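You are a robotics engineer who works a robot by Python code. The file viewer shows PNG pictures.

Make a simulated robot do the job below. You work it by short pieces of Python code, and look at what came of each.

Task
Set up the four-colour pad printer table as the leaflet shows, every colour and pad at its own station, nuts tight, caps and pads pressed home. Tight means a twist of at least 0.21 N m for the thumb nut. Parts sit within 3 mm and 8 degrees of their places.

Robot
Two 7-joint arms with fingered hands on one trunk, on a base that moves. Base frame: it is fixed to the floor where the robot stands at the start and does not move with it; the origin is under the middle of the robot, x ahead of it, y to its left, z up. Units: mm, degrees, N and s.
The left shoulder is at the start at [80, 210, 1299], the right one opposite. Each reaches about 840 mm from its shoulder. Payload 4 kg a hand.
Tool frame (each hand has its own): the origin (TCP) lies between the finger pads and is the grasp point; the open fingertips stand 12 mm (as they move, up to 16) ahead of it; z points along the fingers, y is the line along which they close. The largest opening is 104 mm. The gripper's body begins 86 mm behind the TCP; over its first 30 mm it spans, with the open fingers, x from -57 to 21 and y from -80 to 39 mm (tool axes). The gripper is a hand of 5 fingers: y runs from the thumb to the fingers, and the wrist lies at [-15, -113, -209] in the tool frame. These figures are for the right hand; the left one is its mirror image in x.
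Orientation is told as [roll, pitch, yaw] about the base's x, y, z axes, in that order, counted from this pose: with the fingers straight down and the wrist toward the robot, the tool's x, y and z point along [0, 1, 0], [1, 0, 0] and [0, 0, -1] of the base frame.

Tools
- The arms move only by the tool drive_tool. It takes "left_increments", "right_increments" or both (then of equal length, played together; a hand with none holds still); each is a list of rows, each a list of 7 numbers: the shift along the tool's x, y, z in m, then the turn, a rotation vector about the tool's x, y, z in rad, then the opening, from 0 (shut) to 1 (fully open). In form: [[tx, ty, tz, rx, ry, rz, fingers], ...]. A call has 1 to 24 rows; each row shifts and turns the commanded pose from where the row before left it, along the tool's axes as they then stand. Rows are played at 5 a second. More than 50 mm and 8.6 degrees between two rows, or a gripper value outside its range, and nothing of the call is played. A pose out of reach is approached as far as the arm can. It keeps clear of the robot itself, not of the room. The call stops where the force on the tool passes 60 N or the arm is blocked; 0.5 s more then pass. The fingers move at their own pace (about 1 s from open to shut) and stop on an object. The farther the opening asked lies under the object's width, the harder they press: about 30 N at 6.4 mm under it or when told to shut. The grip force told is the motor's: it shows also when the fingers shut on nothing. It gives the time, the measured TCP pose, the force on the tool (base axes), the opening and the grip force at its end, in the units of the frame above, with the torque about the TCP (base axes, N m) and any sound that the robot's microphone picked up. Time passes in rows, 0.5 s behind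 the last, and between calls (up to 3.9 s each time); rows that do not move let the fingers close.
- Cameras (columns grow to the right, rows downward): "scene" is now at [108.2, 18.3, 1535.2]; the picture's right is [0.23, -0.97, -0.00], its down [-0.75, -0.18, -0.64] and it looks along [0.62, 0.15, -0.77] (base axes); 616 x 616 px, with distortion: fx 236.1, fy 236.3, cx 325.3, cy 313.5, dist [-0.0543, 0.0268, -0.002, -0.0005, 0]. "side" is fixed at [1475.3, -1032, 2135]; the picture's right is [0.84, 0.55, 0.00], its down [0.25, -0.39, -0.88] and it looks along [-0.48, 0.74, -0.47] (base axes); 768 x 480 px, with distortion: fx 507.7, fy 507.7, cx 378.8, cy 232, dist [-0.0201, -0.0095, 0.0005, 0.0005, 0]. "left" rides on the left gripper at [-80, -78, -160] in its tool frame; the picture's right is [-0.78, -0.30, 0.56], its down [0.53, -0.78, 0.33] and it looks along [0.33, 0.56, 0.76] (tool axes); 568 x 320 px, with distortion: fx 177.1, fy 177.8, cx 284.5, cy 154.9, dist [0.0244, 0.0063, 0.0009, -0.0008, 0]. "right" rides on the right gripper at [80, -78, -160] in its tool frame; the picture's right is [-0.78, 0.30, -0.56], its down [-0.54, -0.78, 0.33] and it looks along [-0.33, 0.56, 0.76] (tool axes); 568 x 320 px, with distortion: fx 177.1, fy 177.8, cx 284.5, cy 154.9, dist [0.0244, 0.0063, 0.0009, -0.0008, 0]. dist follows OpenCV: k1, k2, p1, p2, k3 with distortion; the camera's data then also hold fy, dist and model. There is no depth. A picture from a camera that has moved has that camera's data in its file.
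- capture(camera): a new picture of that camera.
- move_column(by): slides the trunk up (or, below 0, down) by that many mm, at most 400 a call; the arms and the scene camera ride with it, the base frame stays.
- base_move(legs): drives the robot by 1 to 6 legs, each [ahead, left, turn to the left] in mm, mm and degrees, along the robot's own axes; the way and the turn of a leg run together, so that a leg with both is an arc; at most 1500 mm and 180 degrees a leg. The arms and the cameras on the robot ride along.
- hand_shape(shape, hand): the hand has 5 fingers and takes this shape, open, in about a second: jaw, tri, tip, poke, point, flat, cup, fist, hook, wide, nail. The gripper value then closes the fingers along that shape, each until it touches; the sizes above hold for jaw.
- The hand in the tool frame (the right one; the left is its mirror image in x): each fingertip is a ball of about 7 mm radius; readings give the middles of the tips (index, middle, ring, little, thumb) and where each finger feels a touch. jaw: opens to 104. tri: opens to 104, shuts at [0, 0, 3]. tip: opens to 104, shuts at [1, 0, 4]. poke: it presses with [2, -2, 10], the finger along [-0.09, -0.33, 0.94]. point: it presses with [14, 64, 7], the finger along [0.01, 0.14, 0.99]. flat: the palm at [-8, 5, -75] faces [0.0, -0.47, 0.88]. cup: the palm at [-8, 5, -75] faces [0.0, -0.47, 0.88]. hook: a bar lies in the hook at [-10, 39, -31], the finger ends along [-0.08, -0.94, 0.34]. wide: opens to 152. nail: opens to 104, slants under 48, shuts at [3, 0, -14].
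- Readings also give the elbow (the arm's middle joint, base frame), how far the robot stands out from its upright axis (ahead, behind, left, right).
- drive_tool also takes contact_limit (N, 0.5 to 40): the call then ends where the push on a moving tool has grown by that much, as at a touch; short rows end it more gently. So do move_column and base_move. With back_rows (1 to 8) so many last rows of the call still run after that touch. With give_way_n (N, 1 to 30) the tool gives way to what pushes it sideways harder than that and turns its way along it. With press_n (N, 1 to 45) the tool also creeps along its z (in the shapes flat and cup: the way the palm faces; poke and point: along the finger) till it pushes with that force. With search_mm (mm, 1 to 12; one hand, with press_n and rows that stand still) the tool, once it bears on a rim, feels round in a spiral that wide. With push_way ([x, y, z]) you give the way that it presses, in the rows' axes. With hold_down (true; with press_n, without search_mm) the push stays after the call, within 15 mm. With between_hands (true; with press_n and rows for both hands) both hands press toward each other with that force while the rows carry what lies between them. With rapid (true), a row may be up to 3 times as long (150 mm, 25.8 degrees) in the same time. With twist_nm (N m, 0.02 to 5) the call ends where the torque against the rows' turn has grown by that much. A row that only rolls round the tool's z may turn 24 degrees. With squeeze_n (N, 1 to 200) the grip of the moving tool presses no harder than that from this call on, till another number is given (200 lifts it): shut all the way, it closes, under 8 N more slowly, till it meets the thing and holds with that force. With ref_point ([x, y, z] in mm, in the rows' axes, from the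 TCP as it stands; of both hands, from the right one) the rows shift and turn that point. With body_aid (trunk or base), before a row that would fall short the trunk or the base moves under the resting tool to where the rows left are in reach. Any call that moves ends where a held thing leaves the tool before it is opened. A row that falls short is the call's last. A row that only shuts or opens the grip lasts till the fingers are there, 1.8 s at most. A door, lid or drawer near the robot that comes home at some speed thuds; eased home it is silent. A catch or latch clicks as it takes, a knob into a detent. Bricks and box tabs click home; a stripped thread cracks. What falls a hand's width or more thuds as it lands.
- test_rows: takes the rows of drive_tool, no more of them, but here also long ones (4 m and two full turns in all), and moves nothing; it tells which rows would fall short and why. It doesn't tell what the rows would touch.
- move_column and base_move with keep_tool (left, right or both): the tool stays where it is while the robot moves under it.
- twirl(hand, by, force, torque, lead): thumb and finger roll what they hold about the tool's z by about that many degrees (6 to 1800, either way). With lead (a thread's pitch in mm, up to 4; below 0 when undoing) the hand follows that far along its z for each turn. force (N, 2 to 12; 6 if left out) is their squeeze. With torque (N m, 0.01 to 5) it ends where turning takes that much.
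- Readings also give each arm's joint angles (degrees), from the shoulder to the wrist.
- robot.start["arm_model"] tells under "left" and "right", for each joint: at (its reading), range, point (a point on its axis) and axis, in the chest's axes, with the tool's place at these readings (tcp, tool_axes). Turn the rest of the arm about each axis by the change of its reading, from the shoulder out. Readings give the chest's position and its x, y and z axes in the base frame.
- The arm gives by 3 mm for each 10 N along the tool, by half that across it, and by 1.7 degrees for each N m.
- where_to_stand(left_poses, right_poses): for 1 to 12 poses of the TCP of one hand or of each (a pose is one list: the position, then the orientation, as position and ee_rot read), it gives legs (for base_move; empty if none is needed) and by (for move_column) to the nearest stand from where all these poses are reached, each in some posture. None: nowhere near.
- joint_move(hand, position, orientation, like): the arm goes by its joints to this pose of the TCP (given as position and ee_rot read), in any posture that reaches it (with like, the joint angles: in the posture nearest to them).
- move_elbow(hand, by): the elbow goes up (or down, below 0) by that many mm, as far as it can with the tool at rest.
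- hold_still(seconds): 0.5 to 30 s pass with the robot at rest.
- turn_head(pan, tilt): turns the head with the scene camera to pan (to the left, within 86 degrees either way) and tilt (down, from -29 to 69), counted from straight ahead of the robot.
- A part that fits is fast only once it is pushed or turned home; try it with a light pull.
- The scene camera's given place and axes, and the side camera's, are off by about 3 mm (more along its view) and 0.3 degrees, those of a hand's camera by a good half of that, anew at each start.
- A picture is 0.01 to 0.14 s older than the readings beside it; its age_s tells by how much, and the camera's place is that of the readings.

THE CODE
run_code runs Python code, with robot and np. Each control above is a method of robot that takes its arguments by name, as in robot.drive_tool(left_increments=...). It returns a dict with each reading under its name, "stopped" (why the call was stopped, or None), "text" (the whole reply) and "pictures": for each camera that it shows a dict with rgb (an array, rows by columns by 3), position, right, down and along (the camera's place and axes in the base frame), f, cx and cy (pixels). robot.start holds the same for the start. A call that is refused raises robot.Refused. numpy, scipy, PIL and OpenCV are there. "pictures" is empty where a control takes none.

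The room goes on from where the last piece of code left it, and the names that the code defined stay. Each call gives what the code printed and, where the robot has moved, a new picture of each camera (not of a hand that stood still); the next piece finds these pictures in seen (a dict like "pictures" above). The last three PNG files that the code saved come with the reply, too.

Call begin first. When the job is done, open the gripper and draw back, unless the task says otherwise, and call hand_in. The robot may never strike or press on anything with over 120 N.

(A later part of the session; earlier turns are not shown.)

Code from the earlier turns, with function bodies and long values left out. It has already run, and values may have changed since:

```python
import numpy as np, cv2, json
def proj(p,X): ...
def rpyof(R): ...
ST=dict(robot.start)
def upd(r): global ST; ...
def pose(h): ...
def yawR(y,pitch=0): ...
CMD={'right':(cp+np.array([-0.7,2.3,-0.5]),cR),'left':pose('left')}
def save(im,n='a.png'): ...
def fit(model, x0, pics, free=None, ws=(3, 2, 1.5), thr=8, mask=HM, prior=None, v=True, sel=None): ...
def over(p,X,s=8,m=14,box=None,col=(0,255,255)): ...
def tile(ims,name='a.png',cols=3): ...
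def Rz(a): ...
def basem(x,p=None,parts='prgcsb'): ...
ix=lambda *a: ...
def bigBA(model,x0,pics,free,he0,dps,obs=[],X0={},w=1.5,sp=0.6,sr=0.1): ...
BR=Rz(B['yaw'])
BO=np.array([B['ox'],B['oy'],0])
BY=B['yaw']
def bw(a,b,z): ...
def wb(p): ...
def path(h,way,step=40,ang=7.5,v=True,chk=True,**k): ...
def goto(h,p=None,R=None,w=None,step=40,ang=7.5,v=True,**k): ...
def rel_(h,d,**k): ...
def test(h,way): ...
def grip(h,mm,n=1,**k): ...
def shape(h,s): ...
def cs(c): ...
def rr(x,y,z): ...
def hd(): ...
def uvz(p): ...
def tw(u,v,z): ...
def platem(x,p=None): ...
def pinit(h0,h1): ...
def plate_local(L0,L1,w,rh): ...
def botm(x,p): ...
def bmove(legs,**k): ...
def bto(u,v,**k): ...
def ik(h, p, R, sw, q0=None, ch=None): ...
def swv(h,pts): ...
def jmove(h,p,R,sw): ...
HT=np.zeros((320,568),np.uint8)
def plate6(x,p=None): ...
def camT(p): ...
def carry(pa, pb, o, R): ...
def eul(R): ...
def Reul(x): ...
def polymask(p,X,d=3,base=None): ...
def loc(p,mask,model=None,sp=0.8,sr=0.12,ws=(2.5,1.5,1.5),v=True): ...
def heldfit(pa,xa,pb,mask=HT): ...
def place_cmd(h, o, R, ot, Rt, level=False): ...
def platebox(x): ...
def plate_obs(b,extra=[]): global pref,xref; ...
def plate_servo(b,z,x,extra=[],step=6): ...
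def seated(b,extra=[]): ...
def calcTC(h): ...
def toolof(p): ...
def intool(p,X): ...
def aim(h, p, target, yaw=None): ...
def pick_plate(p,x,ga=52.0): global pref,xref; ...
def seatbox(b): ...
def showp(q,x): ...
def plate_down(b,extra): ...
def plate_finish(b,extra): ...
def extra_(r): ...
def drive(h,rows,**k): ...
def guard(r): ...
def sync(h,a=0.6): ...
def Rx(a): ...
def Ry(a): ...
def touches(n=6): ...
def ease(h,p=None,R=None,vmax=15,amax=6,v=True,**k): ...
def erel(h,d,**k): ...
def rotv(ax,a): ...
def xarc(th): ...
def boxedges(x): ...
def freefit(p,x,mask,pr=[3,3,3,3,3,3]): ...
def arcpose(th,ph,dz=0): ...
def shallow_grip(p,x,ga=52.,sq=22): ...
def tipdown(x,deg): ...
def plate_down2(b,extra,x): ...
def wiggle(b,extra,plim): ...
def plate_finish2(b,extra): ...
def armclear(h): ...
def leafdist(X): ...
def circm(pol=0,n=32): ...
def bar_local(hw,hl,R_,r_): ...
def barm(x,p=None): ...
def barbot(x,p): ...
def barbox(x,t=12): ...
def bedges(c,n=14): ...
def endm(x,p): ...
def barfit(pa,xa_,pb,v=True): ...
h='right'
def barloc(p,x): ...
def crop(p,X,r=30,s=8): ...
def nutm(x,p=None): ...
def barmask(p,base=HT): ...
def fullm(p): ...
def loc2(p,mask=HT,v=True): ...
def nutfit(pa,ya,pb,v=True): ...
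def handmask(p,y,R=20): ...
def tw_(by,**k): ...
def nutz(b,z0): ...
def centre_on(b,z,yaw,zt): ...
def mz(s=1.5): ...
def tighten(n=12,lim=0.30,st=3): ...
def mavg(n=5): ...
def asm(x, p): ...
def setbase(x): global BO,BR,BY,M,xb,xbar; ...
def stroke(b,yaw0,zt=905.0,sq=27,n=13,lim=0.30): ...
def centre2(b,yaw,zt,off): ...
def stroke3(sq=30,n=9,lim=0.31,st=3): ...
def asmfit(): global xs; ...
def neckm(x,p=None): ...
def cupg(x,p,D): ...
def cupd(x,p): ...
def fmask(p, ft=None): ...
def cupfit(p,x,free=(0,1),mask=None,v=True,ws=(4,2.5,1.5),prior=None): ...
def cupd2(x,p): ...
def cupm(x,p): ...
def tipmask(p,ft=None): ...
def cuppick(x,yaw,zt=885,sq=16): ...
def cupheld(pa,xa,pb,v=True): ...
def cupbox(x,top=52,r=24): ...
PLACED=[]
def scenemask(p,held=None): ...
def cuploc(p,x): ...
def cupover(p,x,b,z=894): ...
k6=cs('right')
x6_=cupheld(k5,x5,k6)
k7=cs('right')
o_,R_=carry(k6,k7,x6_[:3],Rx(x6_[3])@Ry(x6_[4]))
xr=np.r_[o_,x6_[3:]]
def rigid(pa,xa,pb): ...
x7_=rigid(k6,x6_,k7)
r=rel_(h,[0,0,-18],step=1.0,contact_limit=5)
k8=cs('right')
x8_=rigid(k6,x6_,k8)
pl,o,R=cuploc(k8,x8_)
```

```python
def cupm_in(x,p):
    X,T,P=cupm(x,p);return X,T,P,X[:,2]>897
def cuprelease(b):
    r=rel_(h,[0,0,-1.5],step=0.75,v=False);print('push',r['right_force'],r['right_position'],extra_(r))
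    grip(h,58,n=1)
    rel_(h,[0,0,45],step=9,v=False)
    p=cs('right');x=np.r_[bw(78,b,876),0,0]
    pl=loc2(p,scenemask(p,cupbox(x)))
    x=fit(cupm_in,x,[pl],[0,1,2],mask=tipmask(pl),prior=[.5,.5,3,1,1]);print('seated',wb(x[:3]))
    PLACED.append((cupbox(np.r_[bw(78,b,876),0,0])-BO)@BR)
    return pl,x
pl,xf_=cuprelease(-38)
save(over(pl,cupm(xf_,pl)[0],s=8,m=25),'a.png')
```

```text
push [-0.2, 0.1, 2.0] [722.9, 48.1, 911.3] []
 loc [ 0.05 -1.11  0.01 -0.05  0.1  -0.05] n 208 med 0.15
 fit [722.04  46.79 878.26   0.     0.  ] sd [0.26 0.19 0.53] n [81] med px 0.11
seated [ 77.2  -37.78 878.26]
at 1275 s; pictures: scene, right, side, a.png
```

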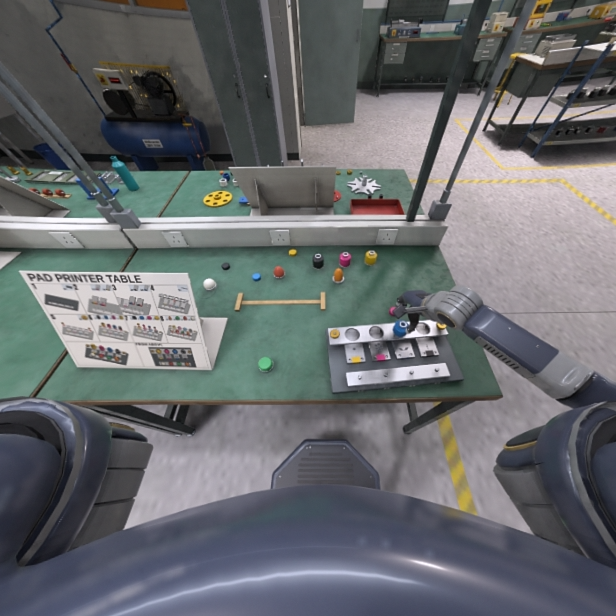

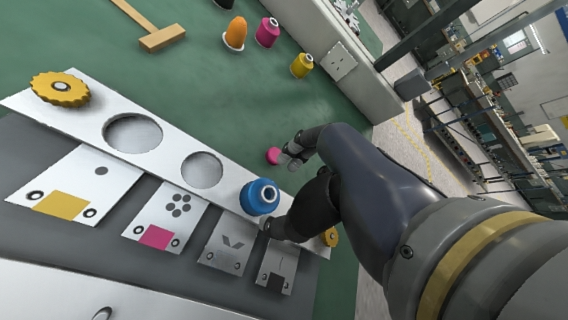

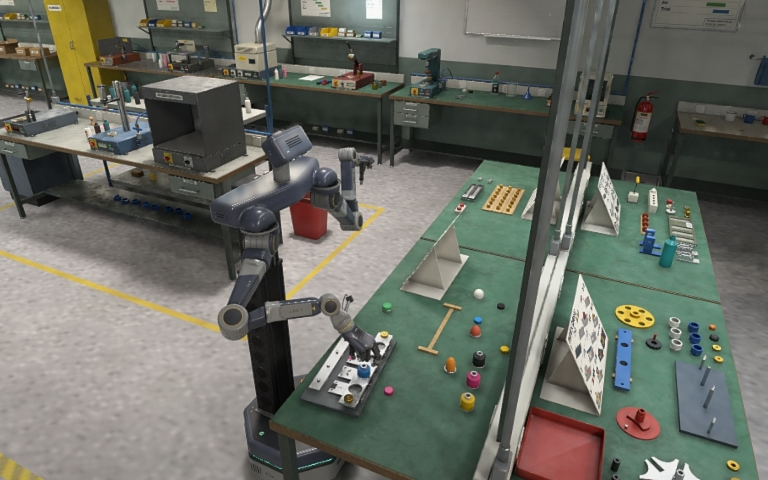

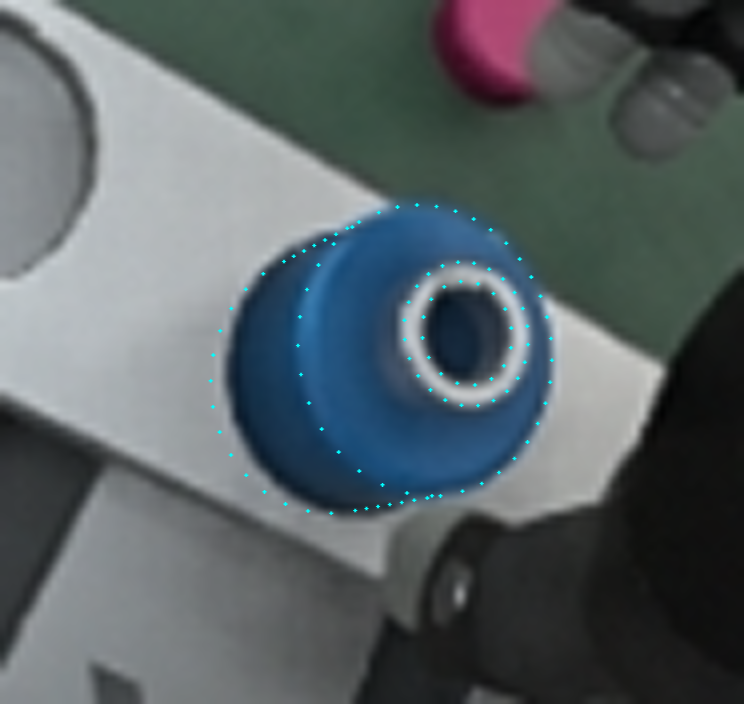

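```python
goto(h,[860,120,990],yawR(15),w=68/104,v=False)
r=bto(-130,480)
CMD[h]=(CMD[h][0],CMD[h][1]);print(ST['right_joint angles'],ST['right_elbow'],ST['right_position'])
goto(h,[1000,150,975],yawR(15),v=False);f1=cs('right')
r=goto(h,[1000,300,975],yawR(15));f2=cs('right')
CUP={'y':[1063,138],'m':[1040,240],'k':[1016,345]}
ims=[]
for k,c in CUP.items():
    pics=[p for p in (f1,f2) if HT[int(np.clip(proj(p,np.array([[*c,880.]]))[0][1],0,319)),int(np.clip(proj(p,np.array([[*c,880.]]))[0][0],0,567))]==0]
    x=fit(cupm,[*c,850,0,0],pics,[0,1],mask=HT,ws=(8,5,3,2,1.5));CUP[k]=x
    ims+=[over(p,cupm(x,p)[0],s=5,m=12) for p in pics]
tile(ims,'a.png',3)
```

```text
base [346.1, 270.7, 7.4] [-126.57  481.36] None
[39.1, 69.8, -86.1, 76.3, 49.5, -56.8, 35.0] [680.7, -92.5, 1197.5] [989.4, 172.8, 988.9]
right p [999.1, 297.5, 974.7] rot [0.3, 0.0, 15.1] F [0.1, 0.3, -0.3] M [0.0, 0.0, 0.02] w 68.0 g 0.1 stop: None
    meas-cmd [-0.9 -2.5 -0.3] [0.29 0.08 0.1 ] q [16.9, 69.8, -83.7, 62.6, 43.8, -57.6, 45.7] elb [720.8, 4.2, 1198.2]
 fit [1067.98  140.97  850.      0.      0.  ] sd [0.16 0.12] n [71, 42] med px 0.33
 fit [1044.3   243.88  850.      0.      0.  ] sd [0.09 0.08] n [100] med px 0.14
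 fit [1020.64  351.15  850.      0.      0.  ] sd [0.07 0.06] n [97, 99] med px 0.28
at 1284 s; pictures: scene, right, left, side, a.png
```

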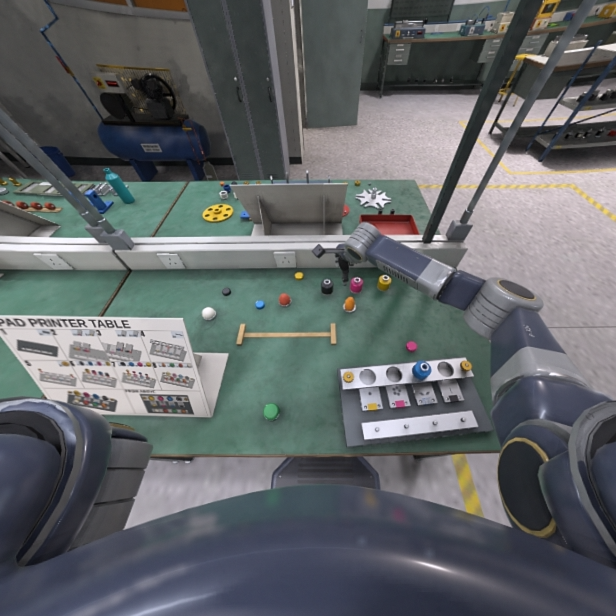

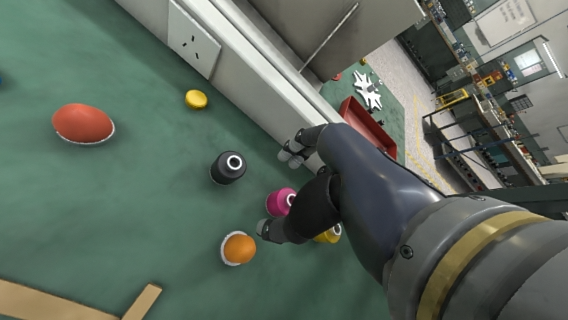

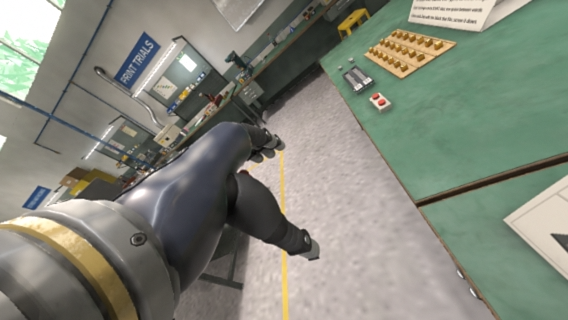

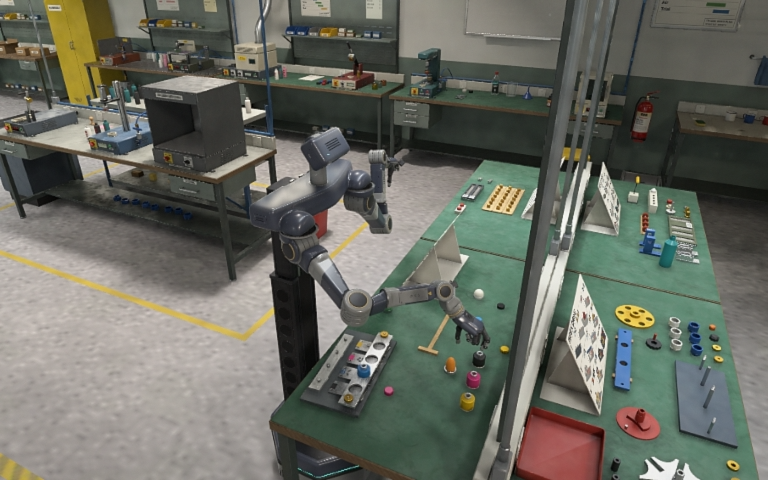

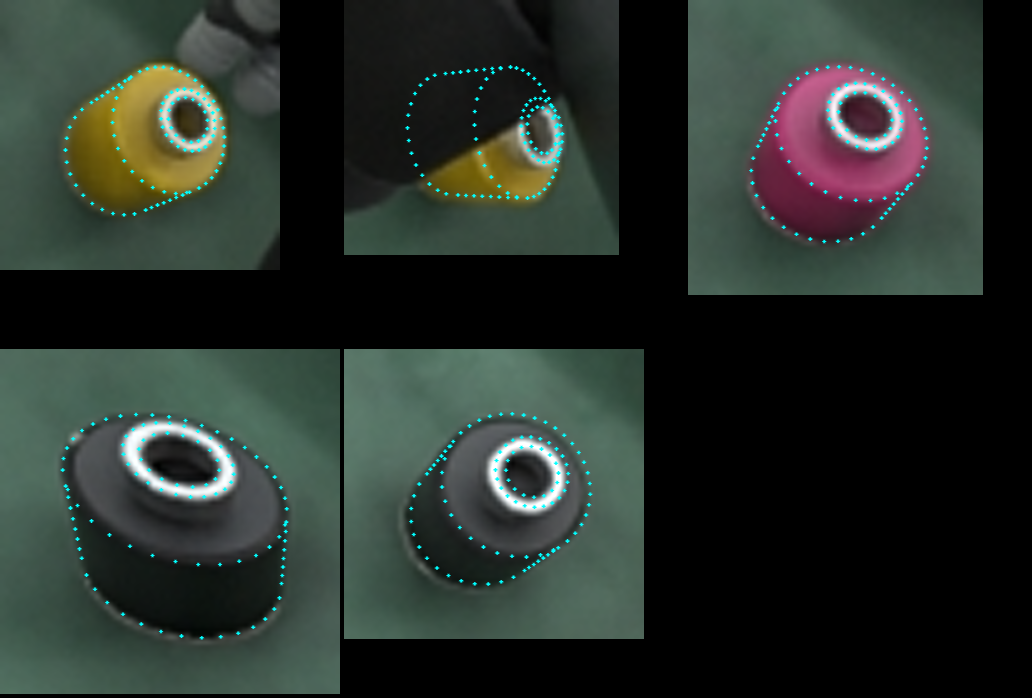

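```python
def cupget(x,yaw):
    goto(h,[x[0],x[1],965],yawR(yaw),w=68/104,v=False)
    goto(h,[x[0],x[1],930],step=12,v=False)
    p=cs('right');x=cupfit(p,x,mask=tipmask(p))
    pt,Rt=aim(h,p,[x[0],x[1],900],yaw);guard(goto(h,pt,Rt,step=10,contact_limit=4))
    pa,xa=cuppick(x,yaw)
    erel(h,[0,0,25],vmax=8)
    pb=cs('right');xb_=cupheld(pa,xa,pb)
    tile([over(pa,cupm(xa,pa)[0],s=6,m=25),over(pb,cupm(xb_,pb)[0],s=6,m=25)],'a.png',2)
    return pb,xb_
print(test(h,[(np.array([1020,351,965.]),yawR(8),None),(np.array([1020,351,884.]),yawR(8),None)])['text'][:100])
pH,xH=cupget(CUP['k'],8)
```

```text
every row is in reach
right fingertips at the last pose, as now bent (base frame): [[1059.0, 366.0, 881.0], [1061.0, 348.0, 881.0], [1016.0, 326.0, 940.0], [1017.0, 315.0, 946.0], [978.0, 346.0, 881.0]]
every row is in reach
right fingertips at the last pose, as now bent (base frame): [[1059.0, 366.0, 
 fit [1019.85  350.71  850.      0.      0.  ] sd [0.06 0.07] n [94] med px 0.08
right p [1019.4, 352.6, 900.4] rot [0.0, -0.1, 8.1] F [0.3, -0.3, -0.2] M [-0.01, 0.01, -0.02] w 68.0 g 0.1 stop: None
    meas-cmd [-1.11  0.35  0.19] [ 0.01 -0.1   0.07] q [-1.5, 66.3, -83.0, 37.8, 39.4, -49.5, 54.2] elb [721.8, 92.1, 1177.7]
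 cup [1017.55  351.93] [-1.03 -0.41 49.72]
 cup [1020.18  350.68] [-0.65 -0.09 41.6 ]
right p [1021.4, 351.0, 885.5] rot [0.0, -0.1, 8.1] F [-0.2, -0.3, -0.1] M [-0.01, -0.01, 0.02] w 37.2 g 11.3 stop: None
[[7.8, 23.9, 4.0], [-8.7, 23.2, 4.1], [-24.9, -6.5, -60.3], [-36.0, -7.8, -66.9], [0.0, -29.2, 2.9]] [[6.9, 20.7, 4.7], [-7.2, 19.3, 4.0], None, None, [0.3, -24.7, 3.0]]
 fit [1020.11  351.75  850.      0.14   -0.24] sd [0.17 0.14 0.2  0.23] n [57] med px 0.09
[ 1.2  -1.45 34.46]
right p [1022.4, 352.2, 911.2] rot [0.0, -0.1, 8.1] F [-0.4, -0.4, -1.5] M [0.03, 0.02, -0.02] w 36.2 g 16.7 stop: None
    meas-cmd [0.48 1.57 1.31] [ 0.01 -0.1  -0.09] q [-0.9, 67.4, -83.4, 38.7, 40.4, -50.3, 53.8] elb [723.5, 90.8, 1185.5]
 held change [ 0.05 -0.5   0.04 -0.92  0.23] tilt [-0.73 -0.15] in tool [ 0.7  -1.46 34.42]
at 1297 s; pictures: scene, right, side, a.png
```

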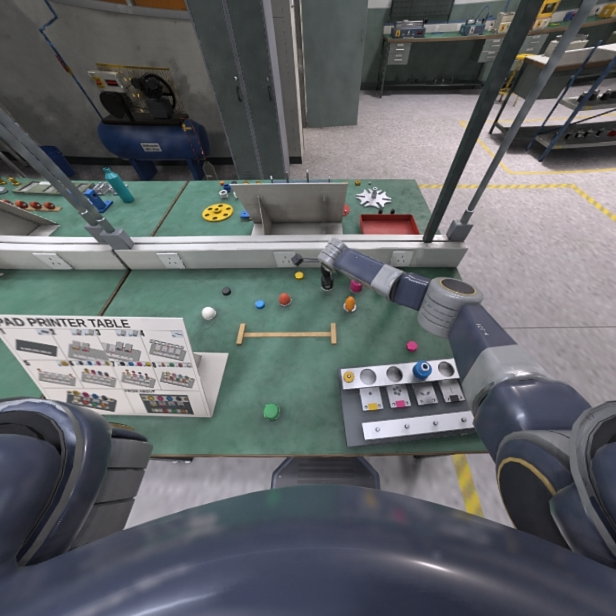

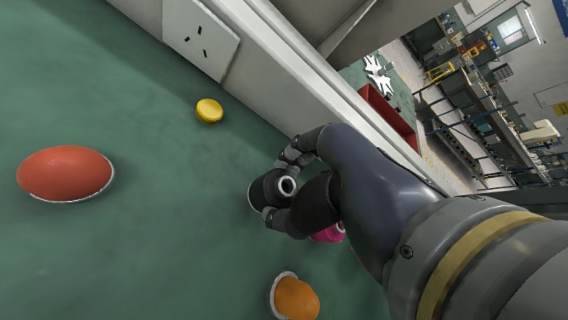

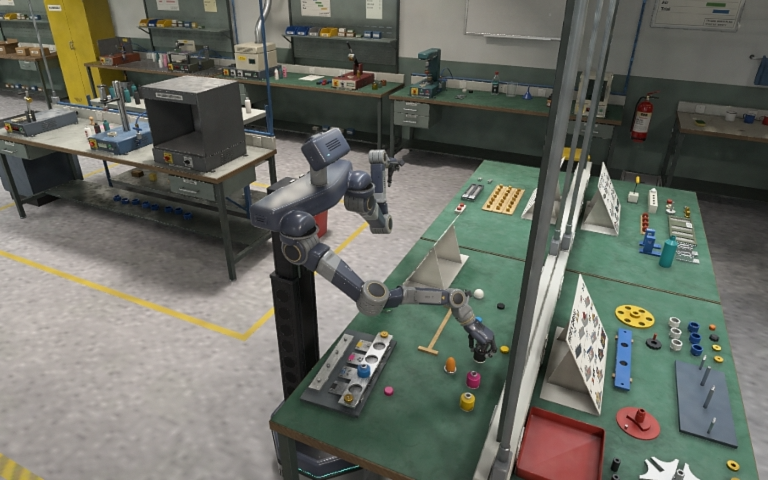

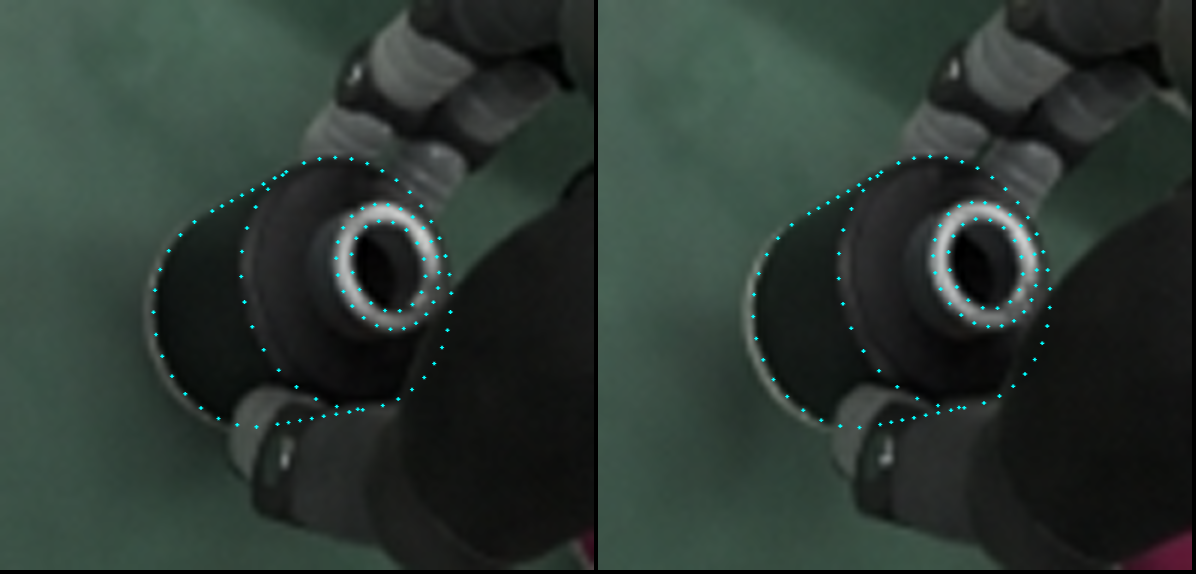

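```python
def cupbring(p,x,b,stand,yaw=None):
    yaw=BY if yaw is None else yaw
    cp,cR=CMD[h]
    ease(h,[cp[0]-15,cp[1],988],vmax=15,v=False)
    if stand is not None:
        cp,cR=CMD[h];pm=pose(h)
        r=bto(*stand);guard(r)
        sync(h,1.0);CMD[h]=(CMD[h][0],yawR(rpyof(pose(h)[1])[2])) if False else CMD[h]
    S=bw(78,b,988);ease(h,S,yawR(yaw),vmax=24,v=False)
    p1=cs('right');x1=cupheld(p,x,p1);pl,o,R=cuploc(p1,x1)
    pt,Rt=place_cmd(h,o,R,bw(78,b,902),np.eye(3),level=True);Rt=Rz(yaw-rpyof(Rt)[2])@Rt
    ease(h,pt,Rt,vmax=10)
    p2=cs('right');x2=rigid(p1,x1,p2);pl,o,R=cuploc(p2,x2)
    ease(h,CMD[h][0]+bw(77.7,b,894)-o,vmax=3,v=False)
    p3=cs('right');x3=rigid(p1,x1,p3);pl,o,R=cuploc(p3,x3)
    tile([over(p3,cupm(x3,p3)[0],s=10,m=12)],'a.png',2)
    return p3,x3,o
pH,xH,o=cupbring(pH,xH,-114,(-275,400))
```

```text
base [209.9, 170.7, 6.7] [-274.23  399.22] None
 held change [-0.14  0.38 -0.02 -0.02 -0.04] tilt [-0.62  0.28] in tool [ 1.1  -1.52 34.44]
 loc [ 0.23 -0.09  0.72  0.03  0.1  -0.07] n 219 med 0.12
 cup foot [  78.61 -113.84  954.42] axis [0.01 0.01 1.  ]
right p [741.0, -29.0, 936.7] rot [0.6, 0.1, 12.3] F [0.8, -0.1, -0.7] M [0.02, 0.03, -0.01] w 35.0 g 15.6 stop: None
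    meas-cmd [ 2.39 -0.84  1.13] [-0.14  0.43 -0.18] q [70.6, 61.9, -101.1, 99.3, 40.4, -52.4, 35.4] elb [411.7, -272.8, 1163.3]
 loc [-0.74 -1.42  0.37 -0.01  0.07 -0.03] n 170 med 0.14
 cup foot [  78.26 -114.31  902.02] axis [-0.  0.  1.]
 loc [-1.   -1.13  1.14 -0.02  0.06 -0.  ] n 161 med 0.14
 cup foot [  76.99 -114.46  894.37] axis [-0.    0.01  1.  ]
at 1312 s; pictures: scene, right, left, side, a.png
```

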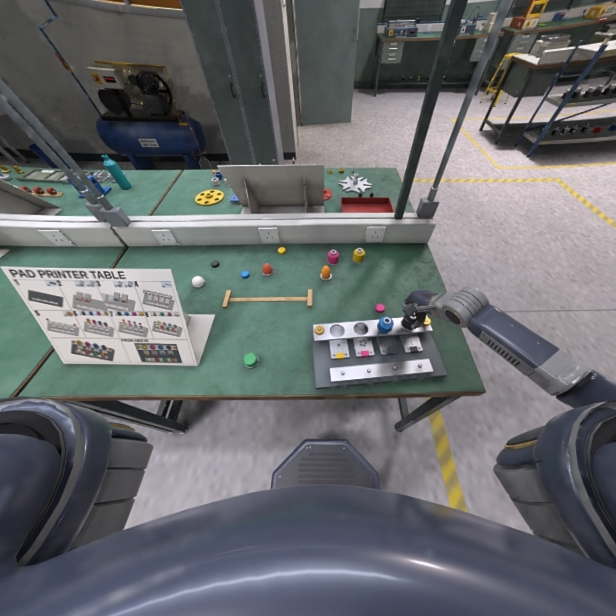

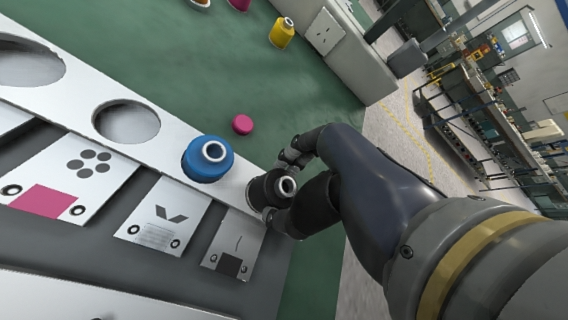

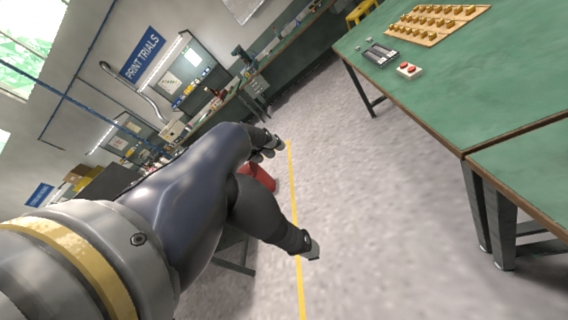

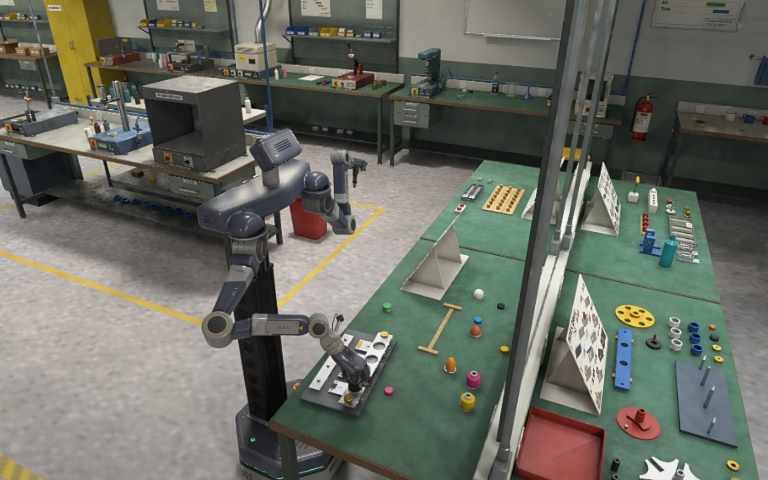

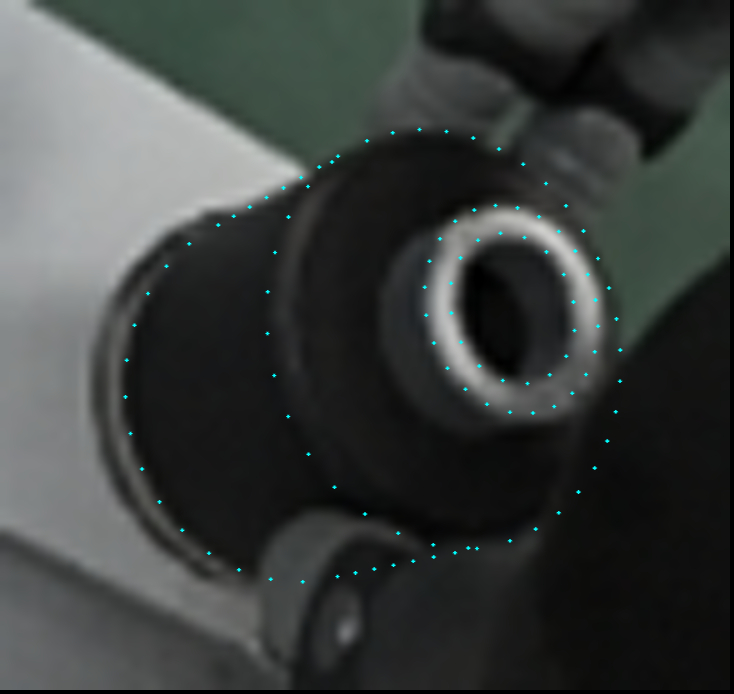

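```python
def cupinsert(p,x,o,b):
    d=bw(77.7,b,0)-o;d[2]=0
    goto(h,CMD[h][0]+d*0.9,v=False)
    for i in range(3):
        r=rel_(h,[0,0,874.5-o[2]],step=1.1,contact_limit=4.5)
        q=cs('right');xq=rigid(p,x,q);pl,o,R=cuploc(q,xq)
        if o[2]<878.3: return True,q,xq
        r=upd(robot.hold_still(seconds=0.8));F=np.array(r['right_mean force']);print(' mean F',F)
        d=bw(77.8,b,0)-o;d[2]=0
        d=0.7*d+np.clip(np.r_[F[:2],0]*0.3,-.7,.7)
        rel_(h,d+[0,0,0.5],v=False)
    return False,q,xq
ok,q,xq=cupinsert(pH,xH,o,-114)
if ok:
    pl,xf_=cuprelease(-114)
    save(over(pl,cupm(xf_,pl)[0],s=8,m=25),'a.png')
```

```text
right p [740.1, -28.0, 911.9] rot [0.5, -0.2, 12.3] F [-0.3, -1.1, -0.4] M [-0.01, -0.05, 0.01] w 35.7 g 15.8 stop: stopped in row 19 (right hand): the force on the tool changed by as much as was asked; the commanded pose now lies on the row's line, as far along as the tool got
    meas-cmd [ 1.57 -0.57 -0.01] [-0.18  0.12 -0.18] q [70.8, 58.9, -103.0, 96.6, 37.4, -49.8, 34.9] elb [407.7, -270.4, 1151.6]
 loc [-0.07 -0.55  0.88  0.05  0.08  0.  ] n 142 med 0.15
 cup foot [  78.4  -113.82  877.11] axis [-0.  0.  1.]
push [1.1, -1.3, 2.5] [739.3, -28.7, 911.0] []
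 loc [ 0.28 -1.22  1.22 -0.03  0.18  0.02] n 177 med 0.13
 fit [737.85 -26.15 878.14   0.     0.  ] sd [0.32 0.21 0.64] n [76] med px 0.10
seated [  76.87 -112.42  878.14]
at 1324 s; pictures: scene, right, side, a.png
```

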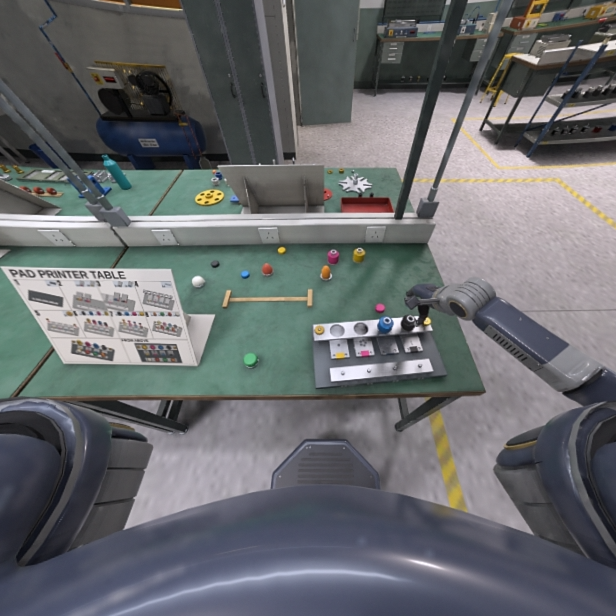

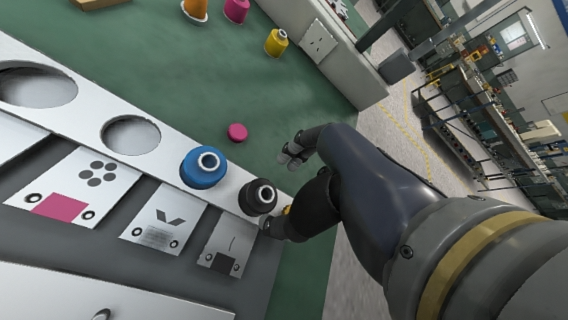

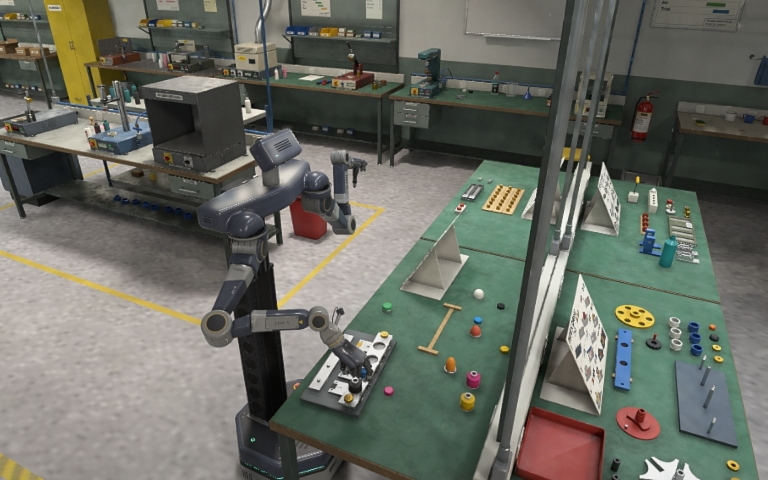

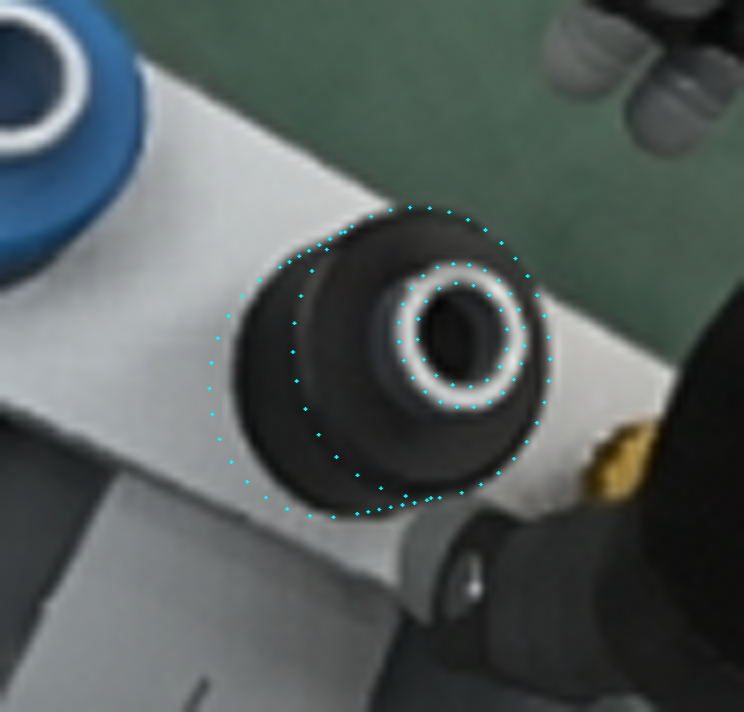

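```python
goto(h,[860,60,990],yawR(20),w=68/104,v=False)
r=bto(-130,440)
x=CUP['m']
print(test(h,[(np.array([x[0],x[1],965.]),yawR(28),None),(np.array([x[0],x[1],884.]),yawR(28),None)])['text'][:50])
pH,xH=cupget(CUP['m'],28)
```

```text
base [346.1, 229.9, 7.3] [-131.68  440.88] None
every row is in reach
right fingertips at the last pose, as now bent (base frame): [[1076.0, 271.0, 881.0], [1084.0, 256.0, 881.0], [1050.0, 218.0, 941.0], [1054.0, 207.0, 947.0], [1007.0, 224.0, 882.0]]
every row is in reach
right fingertips at the last
 fit [1042.96  244.44  850.      0.      0.  ] sd [0.07 0.07] n [99] med px 0.14
right p [1043.4, 243.9, 899.1] rot [-0.1, 0.1, 28.0] F [-0.9, 0.9, -0.6] M [0.0, 0.01, -0.01] w 67.7 g 0.2 stop: None
    meas-cmd [ 0.86 -0.94 -0.22] [-0.14  0.04  0.04] q [12.4, 65.9, -83.1, 39.9, 61.5, -39.4, 12.2] elb [724.5, -10.0, 1177.0]
 cup [1042.66  243.87] [ 0.96  0.4  50.01]
 cup [1043.6   244.19] [-0.02 -0.86 40.73]
right p [1043.4, 245.1, 884.0] rot [0.0, 0.0, 28.0] F [-0.5, -0.2, 0.0] M [0.04, -0.05, -0.01] w 36.0 g 11.0 stop: None
[[9.4, 23.9, 3.8], [-9.0, 23.9, 3.3], [-23.6, -6.8, -60.9], [-35.9, -7.2, -67.0], [-0.4, -29.3, 2.5]] [[7.3, 19.2, 4.0], [-8.2, 20.1, 4.0], None, None, [-1.2, -24.4, 3.0]]
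 fit [1042.01  243.21  850.     -0.05   -0.63] sd [0.17 0.18 0.28 0.24] n [51] med px 0.16
[-0.69 -1.49 34.28]
right p [1041.9, 244.6, 910.4] rot [-0.2, 0.0, 28.0] F [1.2, 0.2, -1.7] M [-0.01, -0.01, -0.01] w 35.8 g 16.1 stop: None
    meas-cmd [-1.24 -1.36  0.81] [-0.18 -0.09  0.13] q [13.0, 66.4, -82.2, 41.5, 60.3, -40.9, 13.0] elb [722.1, -17.0, 1177.0]
 held change [-0.07  0.86 -0.16  0.43  1.43] tilt [0.33 0.82] in tool [ 0.1  -1.15 34.44]
at 1342 s; pictures: scene, right, left, side, a.png
```

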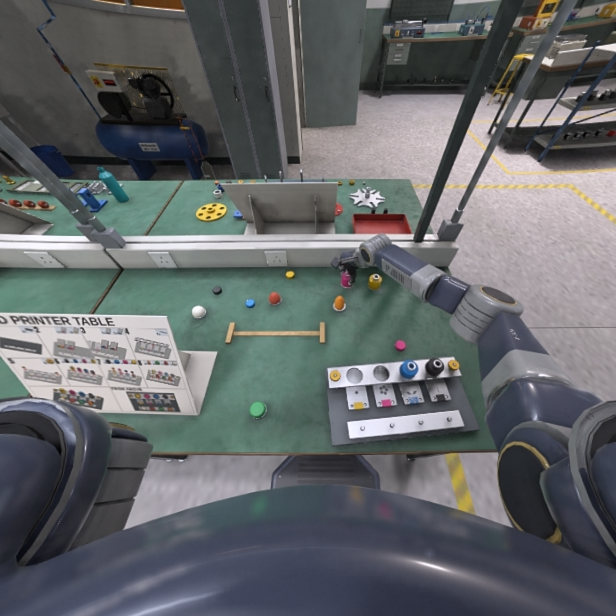

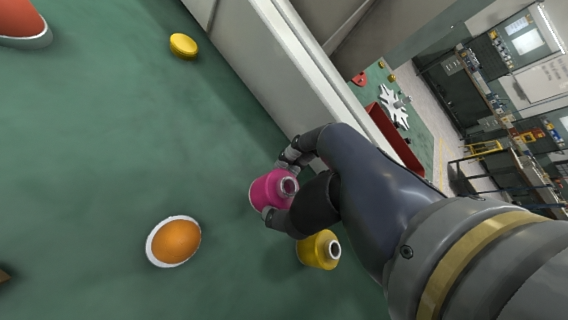

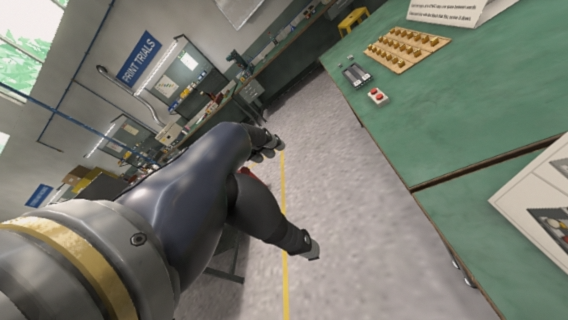

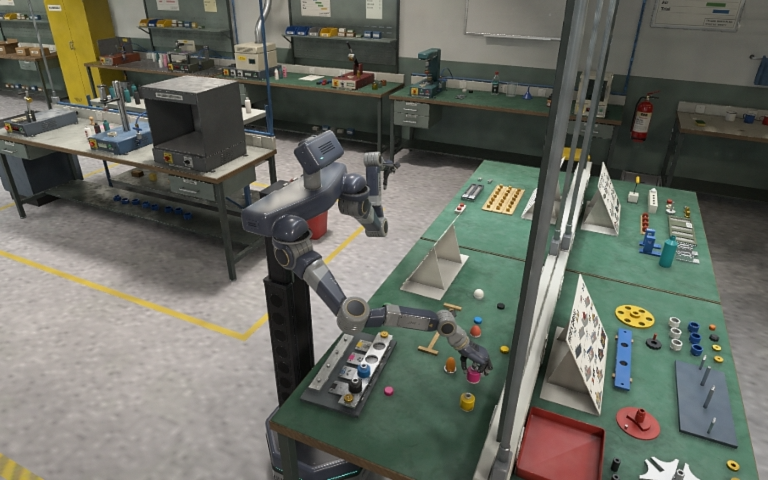

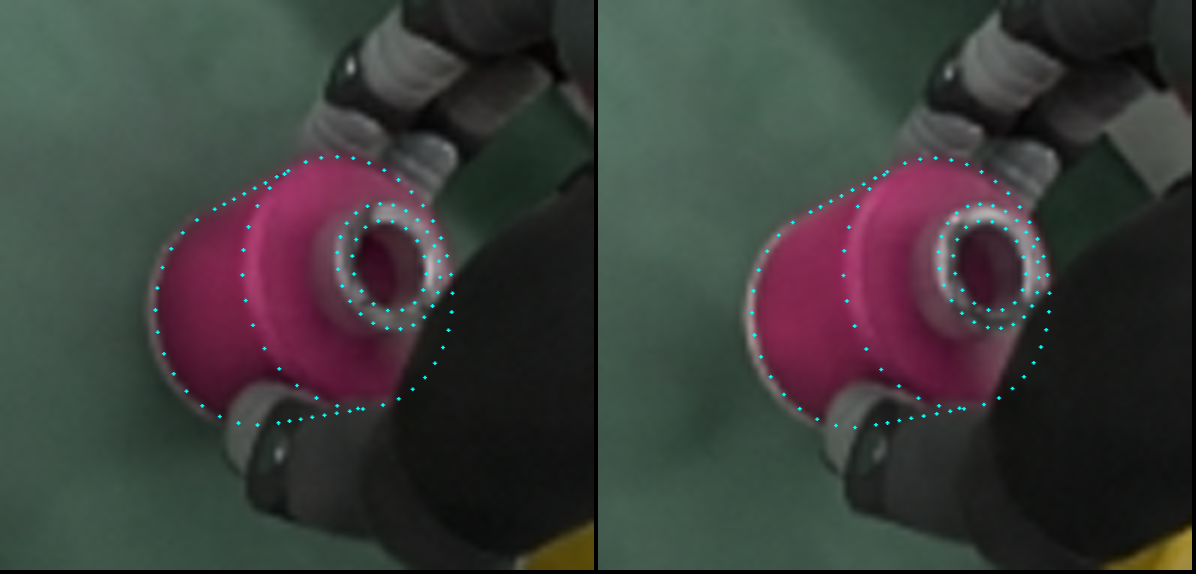

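```python
pH,xH,o=cupbring(pH,xH,38,(-250,410))
assert np.linalg.norm((o-bw(78,38,0))[:2])<2
ok,q,xq=cupinsert(pH,xH,o,38)
if ok:
    pl,xf_=cuprelease(38)
    save(over(pl,cupm(xf_,pl)[0],s=8,m=25),'a.png')
```

```text
base [233.6, 184.7, 7.5] [-248.96  410.14] None
 held change [-2.41  1.75  0.07  2.62  1.71] tilt [3.58 2.36] in tool [ 2.32 -3.12 34.37]
 loc [ 0.16 -1.45 -0.38 -0.08  0.03 -0.  ] n 195 med 0.17
 cup foot [ 77.2   40.7  952.92] axis [ 0.03 -0.07  1.  ]
right p [708.9, 121.9, 936.2] rot [-4.0, -1.5, 12.5] F [-0.5, 0.3, -1.2] M [0.03, 0.02, -0.01] w 35.0 g 16.3 stop: None
    meas-cmd [ 2.56  1.26 -0.99] [-0.07  0.07  0.02] q [48.7, 57.8, -106.4, 108.9, 17.6, -72.8, 66.2] elb [518.3, -195.0, 1145.6]
 loc [-0.29 -0.66  0.41  0.01 -0.08  0.04] n 158 med 0.18
 cup foot [ 78.28  38.71 901.13] axis [0.   0.01 1.  ]
 loc [-0.29 -1.47 -0.16  0.03 -0.07  0.07] n 150 med 0.15
 cup foot [ 77.27  36.72 894.52] axis [0.   0.01 1.  ]
right p [706.2, 122.8, 925.3] rot [-4.1, -1.5, 12.4] F [0.0, -0.6, -0.1] M [0.01, 0.02, 0.0] w 35.6 g 15.6 stop: stopped in row 7 (right hand): the force on the tool changed by as much as was asked; the commanded pose now lies on the row's line, as far along as the tool got
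    meas-cmd [ 0.15  1.76 -0.01] [-0.16  0.05 -0.08] q [48.8, 57.2, -108.0, 107.8, 16.3, -71.5, 67.1] elb [517.8, -195.5, 1145.7]
 loc [ 0.04 -0.89  0.47  0.02  0.02  0.01] n 145 med 0.17
 cup foot [ 77.07  39.06 890.39] axis [0.   0.01 1.  ]
 mean F [-1.93  0.78  0.71]
right p [706.3, 123.0, 924.8] rot [-4.1, -1.4, 12.5] F [-0.2, 1.5, 0.5] M [0.0, -0.04, -0.02] w 35.5 g 16.0 stop: stopped in row 5 (right hand): the force on the tool changed by as much as was asked; the commanded pose now lies on the row's line, as far along as the tool got
    meas-cmd [ 0.17  2.35 -0.01] [-0.18  0.14  0.02] q [49.1, 57.0, -108.0, 107.9, 16.2, -71.4, 67.0] elb [519.4, -196.4, 1142.2]
 loc [ 0.08 -1.    0.53 -0.    0.03  0.04] n 151 med 0.17
 cup foot [ 76.89  38.96 890.26] axis [0.   0.01 1.  ]
 mean F [-1.24  1.79  1.9 ]
right p [707.1, 122.5, 925.2] rot [-4.0, -1.3, 12.5] F [-1.7, 0.9, 0.6] M [0.01, 0.02, -0.02] w 35.1 g 15.9 stop: stopped in row 5 (right hand): the force on the tool changed by as much as was asked; the commanded pose now lies on the row's line, as far along as the tool got
    meas-cmd [ 0.57  1.83 -0.  ] [-0.11  0.26  0.02] q [48.9, 57.0, -107.7, 107.6, 16.4, -71.4, 66.7] elb [516.3, -195.8, 1143.3]
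 loc [ 0.73 -1.01 -0.39  0.02  0.01  0.01] n 149 med 0.19
 cup foot [ 77.39  39.16 890.  ] axis [0.   0.01 1.  ]
 mean F [-3.09  0.64  1.14]
at 1368 s; pictures: scene, right, left, side, a.png
```

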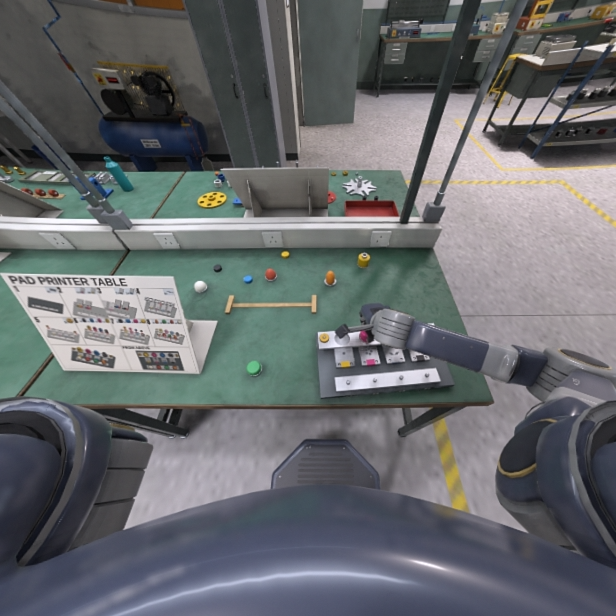

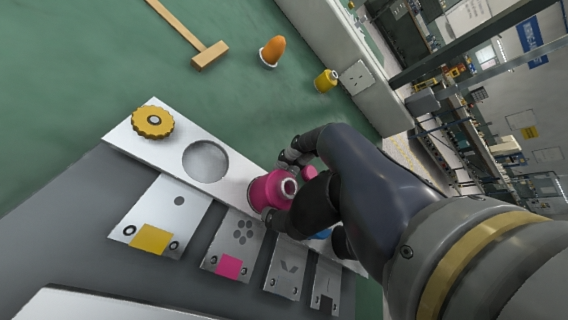

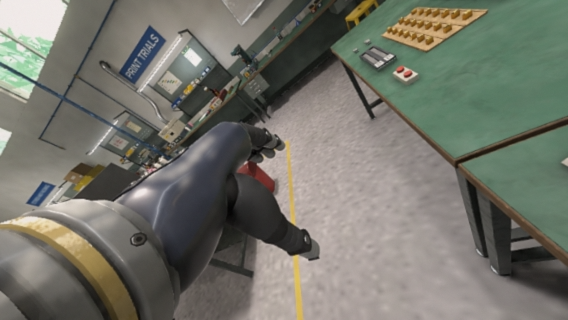

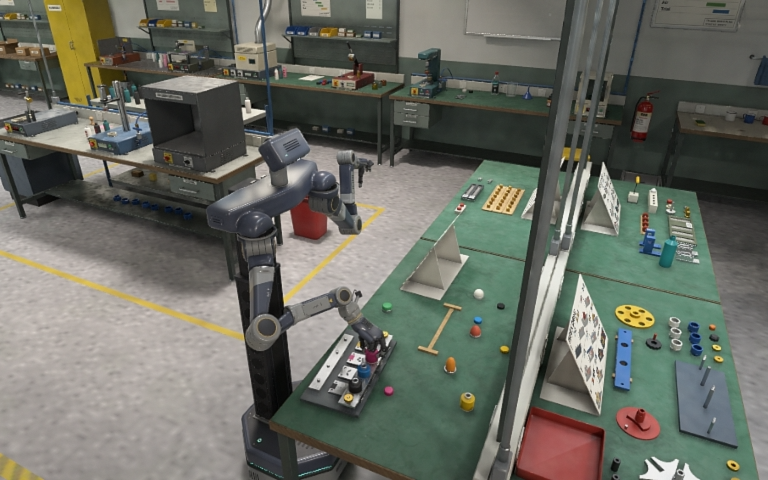

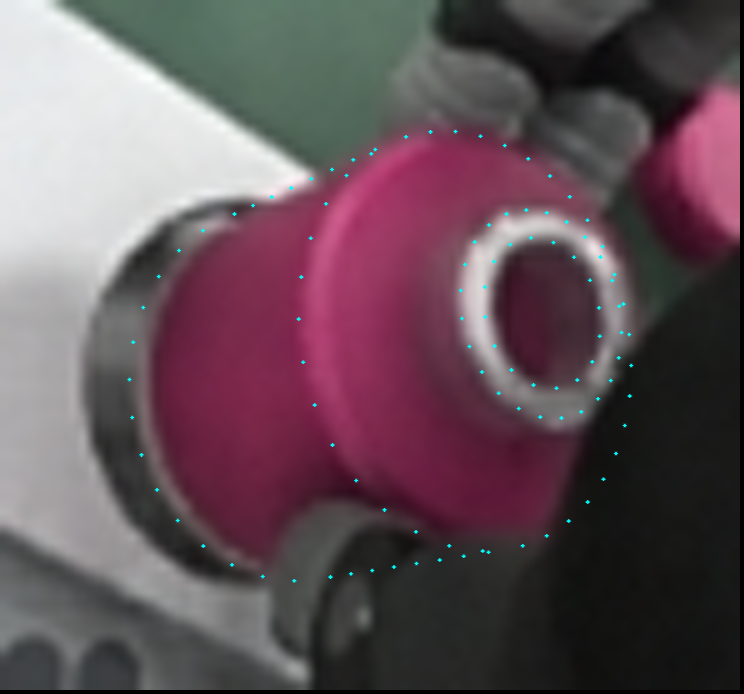

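```python
rel_(h,[0,0,10],step=3,v=False)
ease(h,None,yawR(BY),v=False)
def cupm_top(x,p):
    X,T,P=cupm(x,p);keep=np.ones(len(X),bool);keep[24+16+14+22:24+16+14+22+14]=False;return X,T,P,keep
def cupheld(pa,xa,pb,v=True):
    x=rigid(pa,xa,pb)
    y=fit(cupm_top,x,[pb],range(5),mask=tipmask(pb),v=False,prior=[.5,.5,.2,.5,.5],ws=(2,1.5))
    if v: print(' held change',y-x,'tilt',y[3:5],'in tool',intool(pb,y[:3]))
    return y
p1=cs('right');t,R=toolof(p1)
x1=np.r_[t+R@[-0.3,-1.3,34.4],0,0]
x1=cupheld(p1,x1,p1);pl,o,R=cuploc(p1,x1)
ease(h,CMD[h][0]+bw(77.7,38,894.5)-o,vmax=3,v=False)
p3=cs('right');x3=rigid(p1,x1,p3);pl,o,R=cuploc(p3,x3)
tile([over(p1,cupm(x1,p1)[0],s=10,m=12),over(p3,cupm(x3,p3)[0],s=10,m=12)],'a.png',2)
```

```text
held change [ 0.11  0.25  0.    1.79 -0.12] tilt [ 1.79 -0.12] in tool [-0.08 -1.14 34.4 ]
 loc [ 0.19 -0.12  0.53 -0.14  0.05  0.01] n 162 med 0.18
 cup foot [ 79.16  37.17 900.12] axis [-0.01 -0.03  1.  ]
 loc [-0.19 -2.45  0.85  0.03  0.04  0.04] n 153 med 0.15
 cup foot [ 77.44  38.1  893.61] axis [-0.01 -0.03  1.  ]
at 1375 s; pictures: scene, right, side, a.png
```

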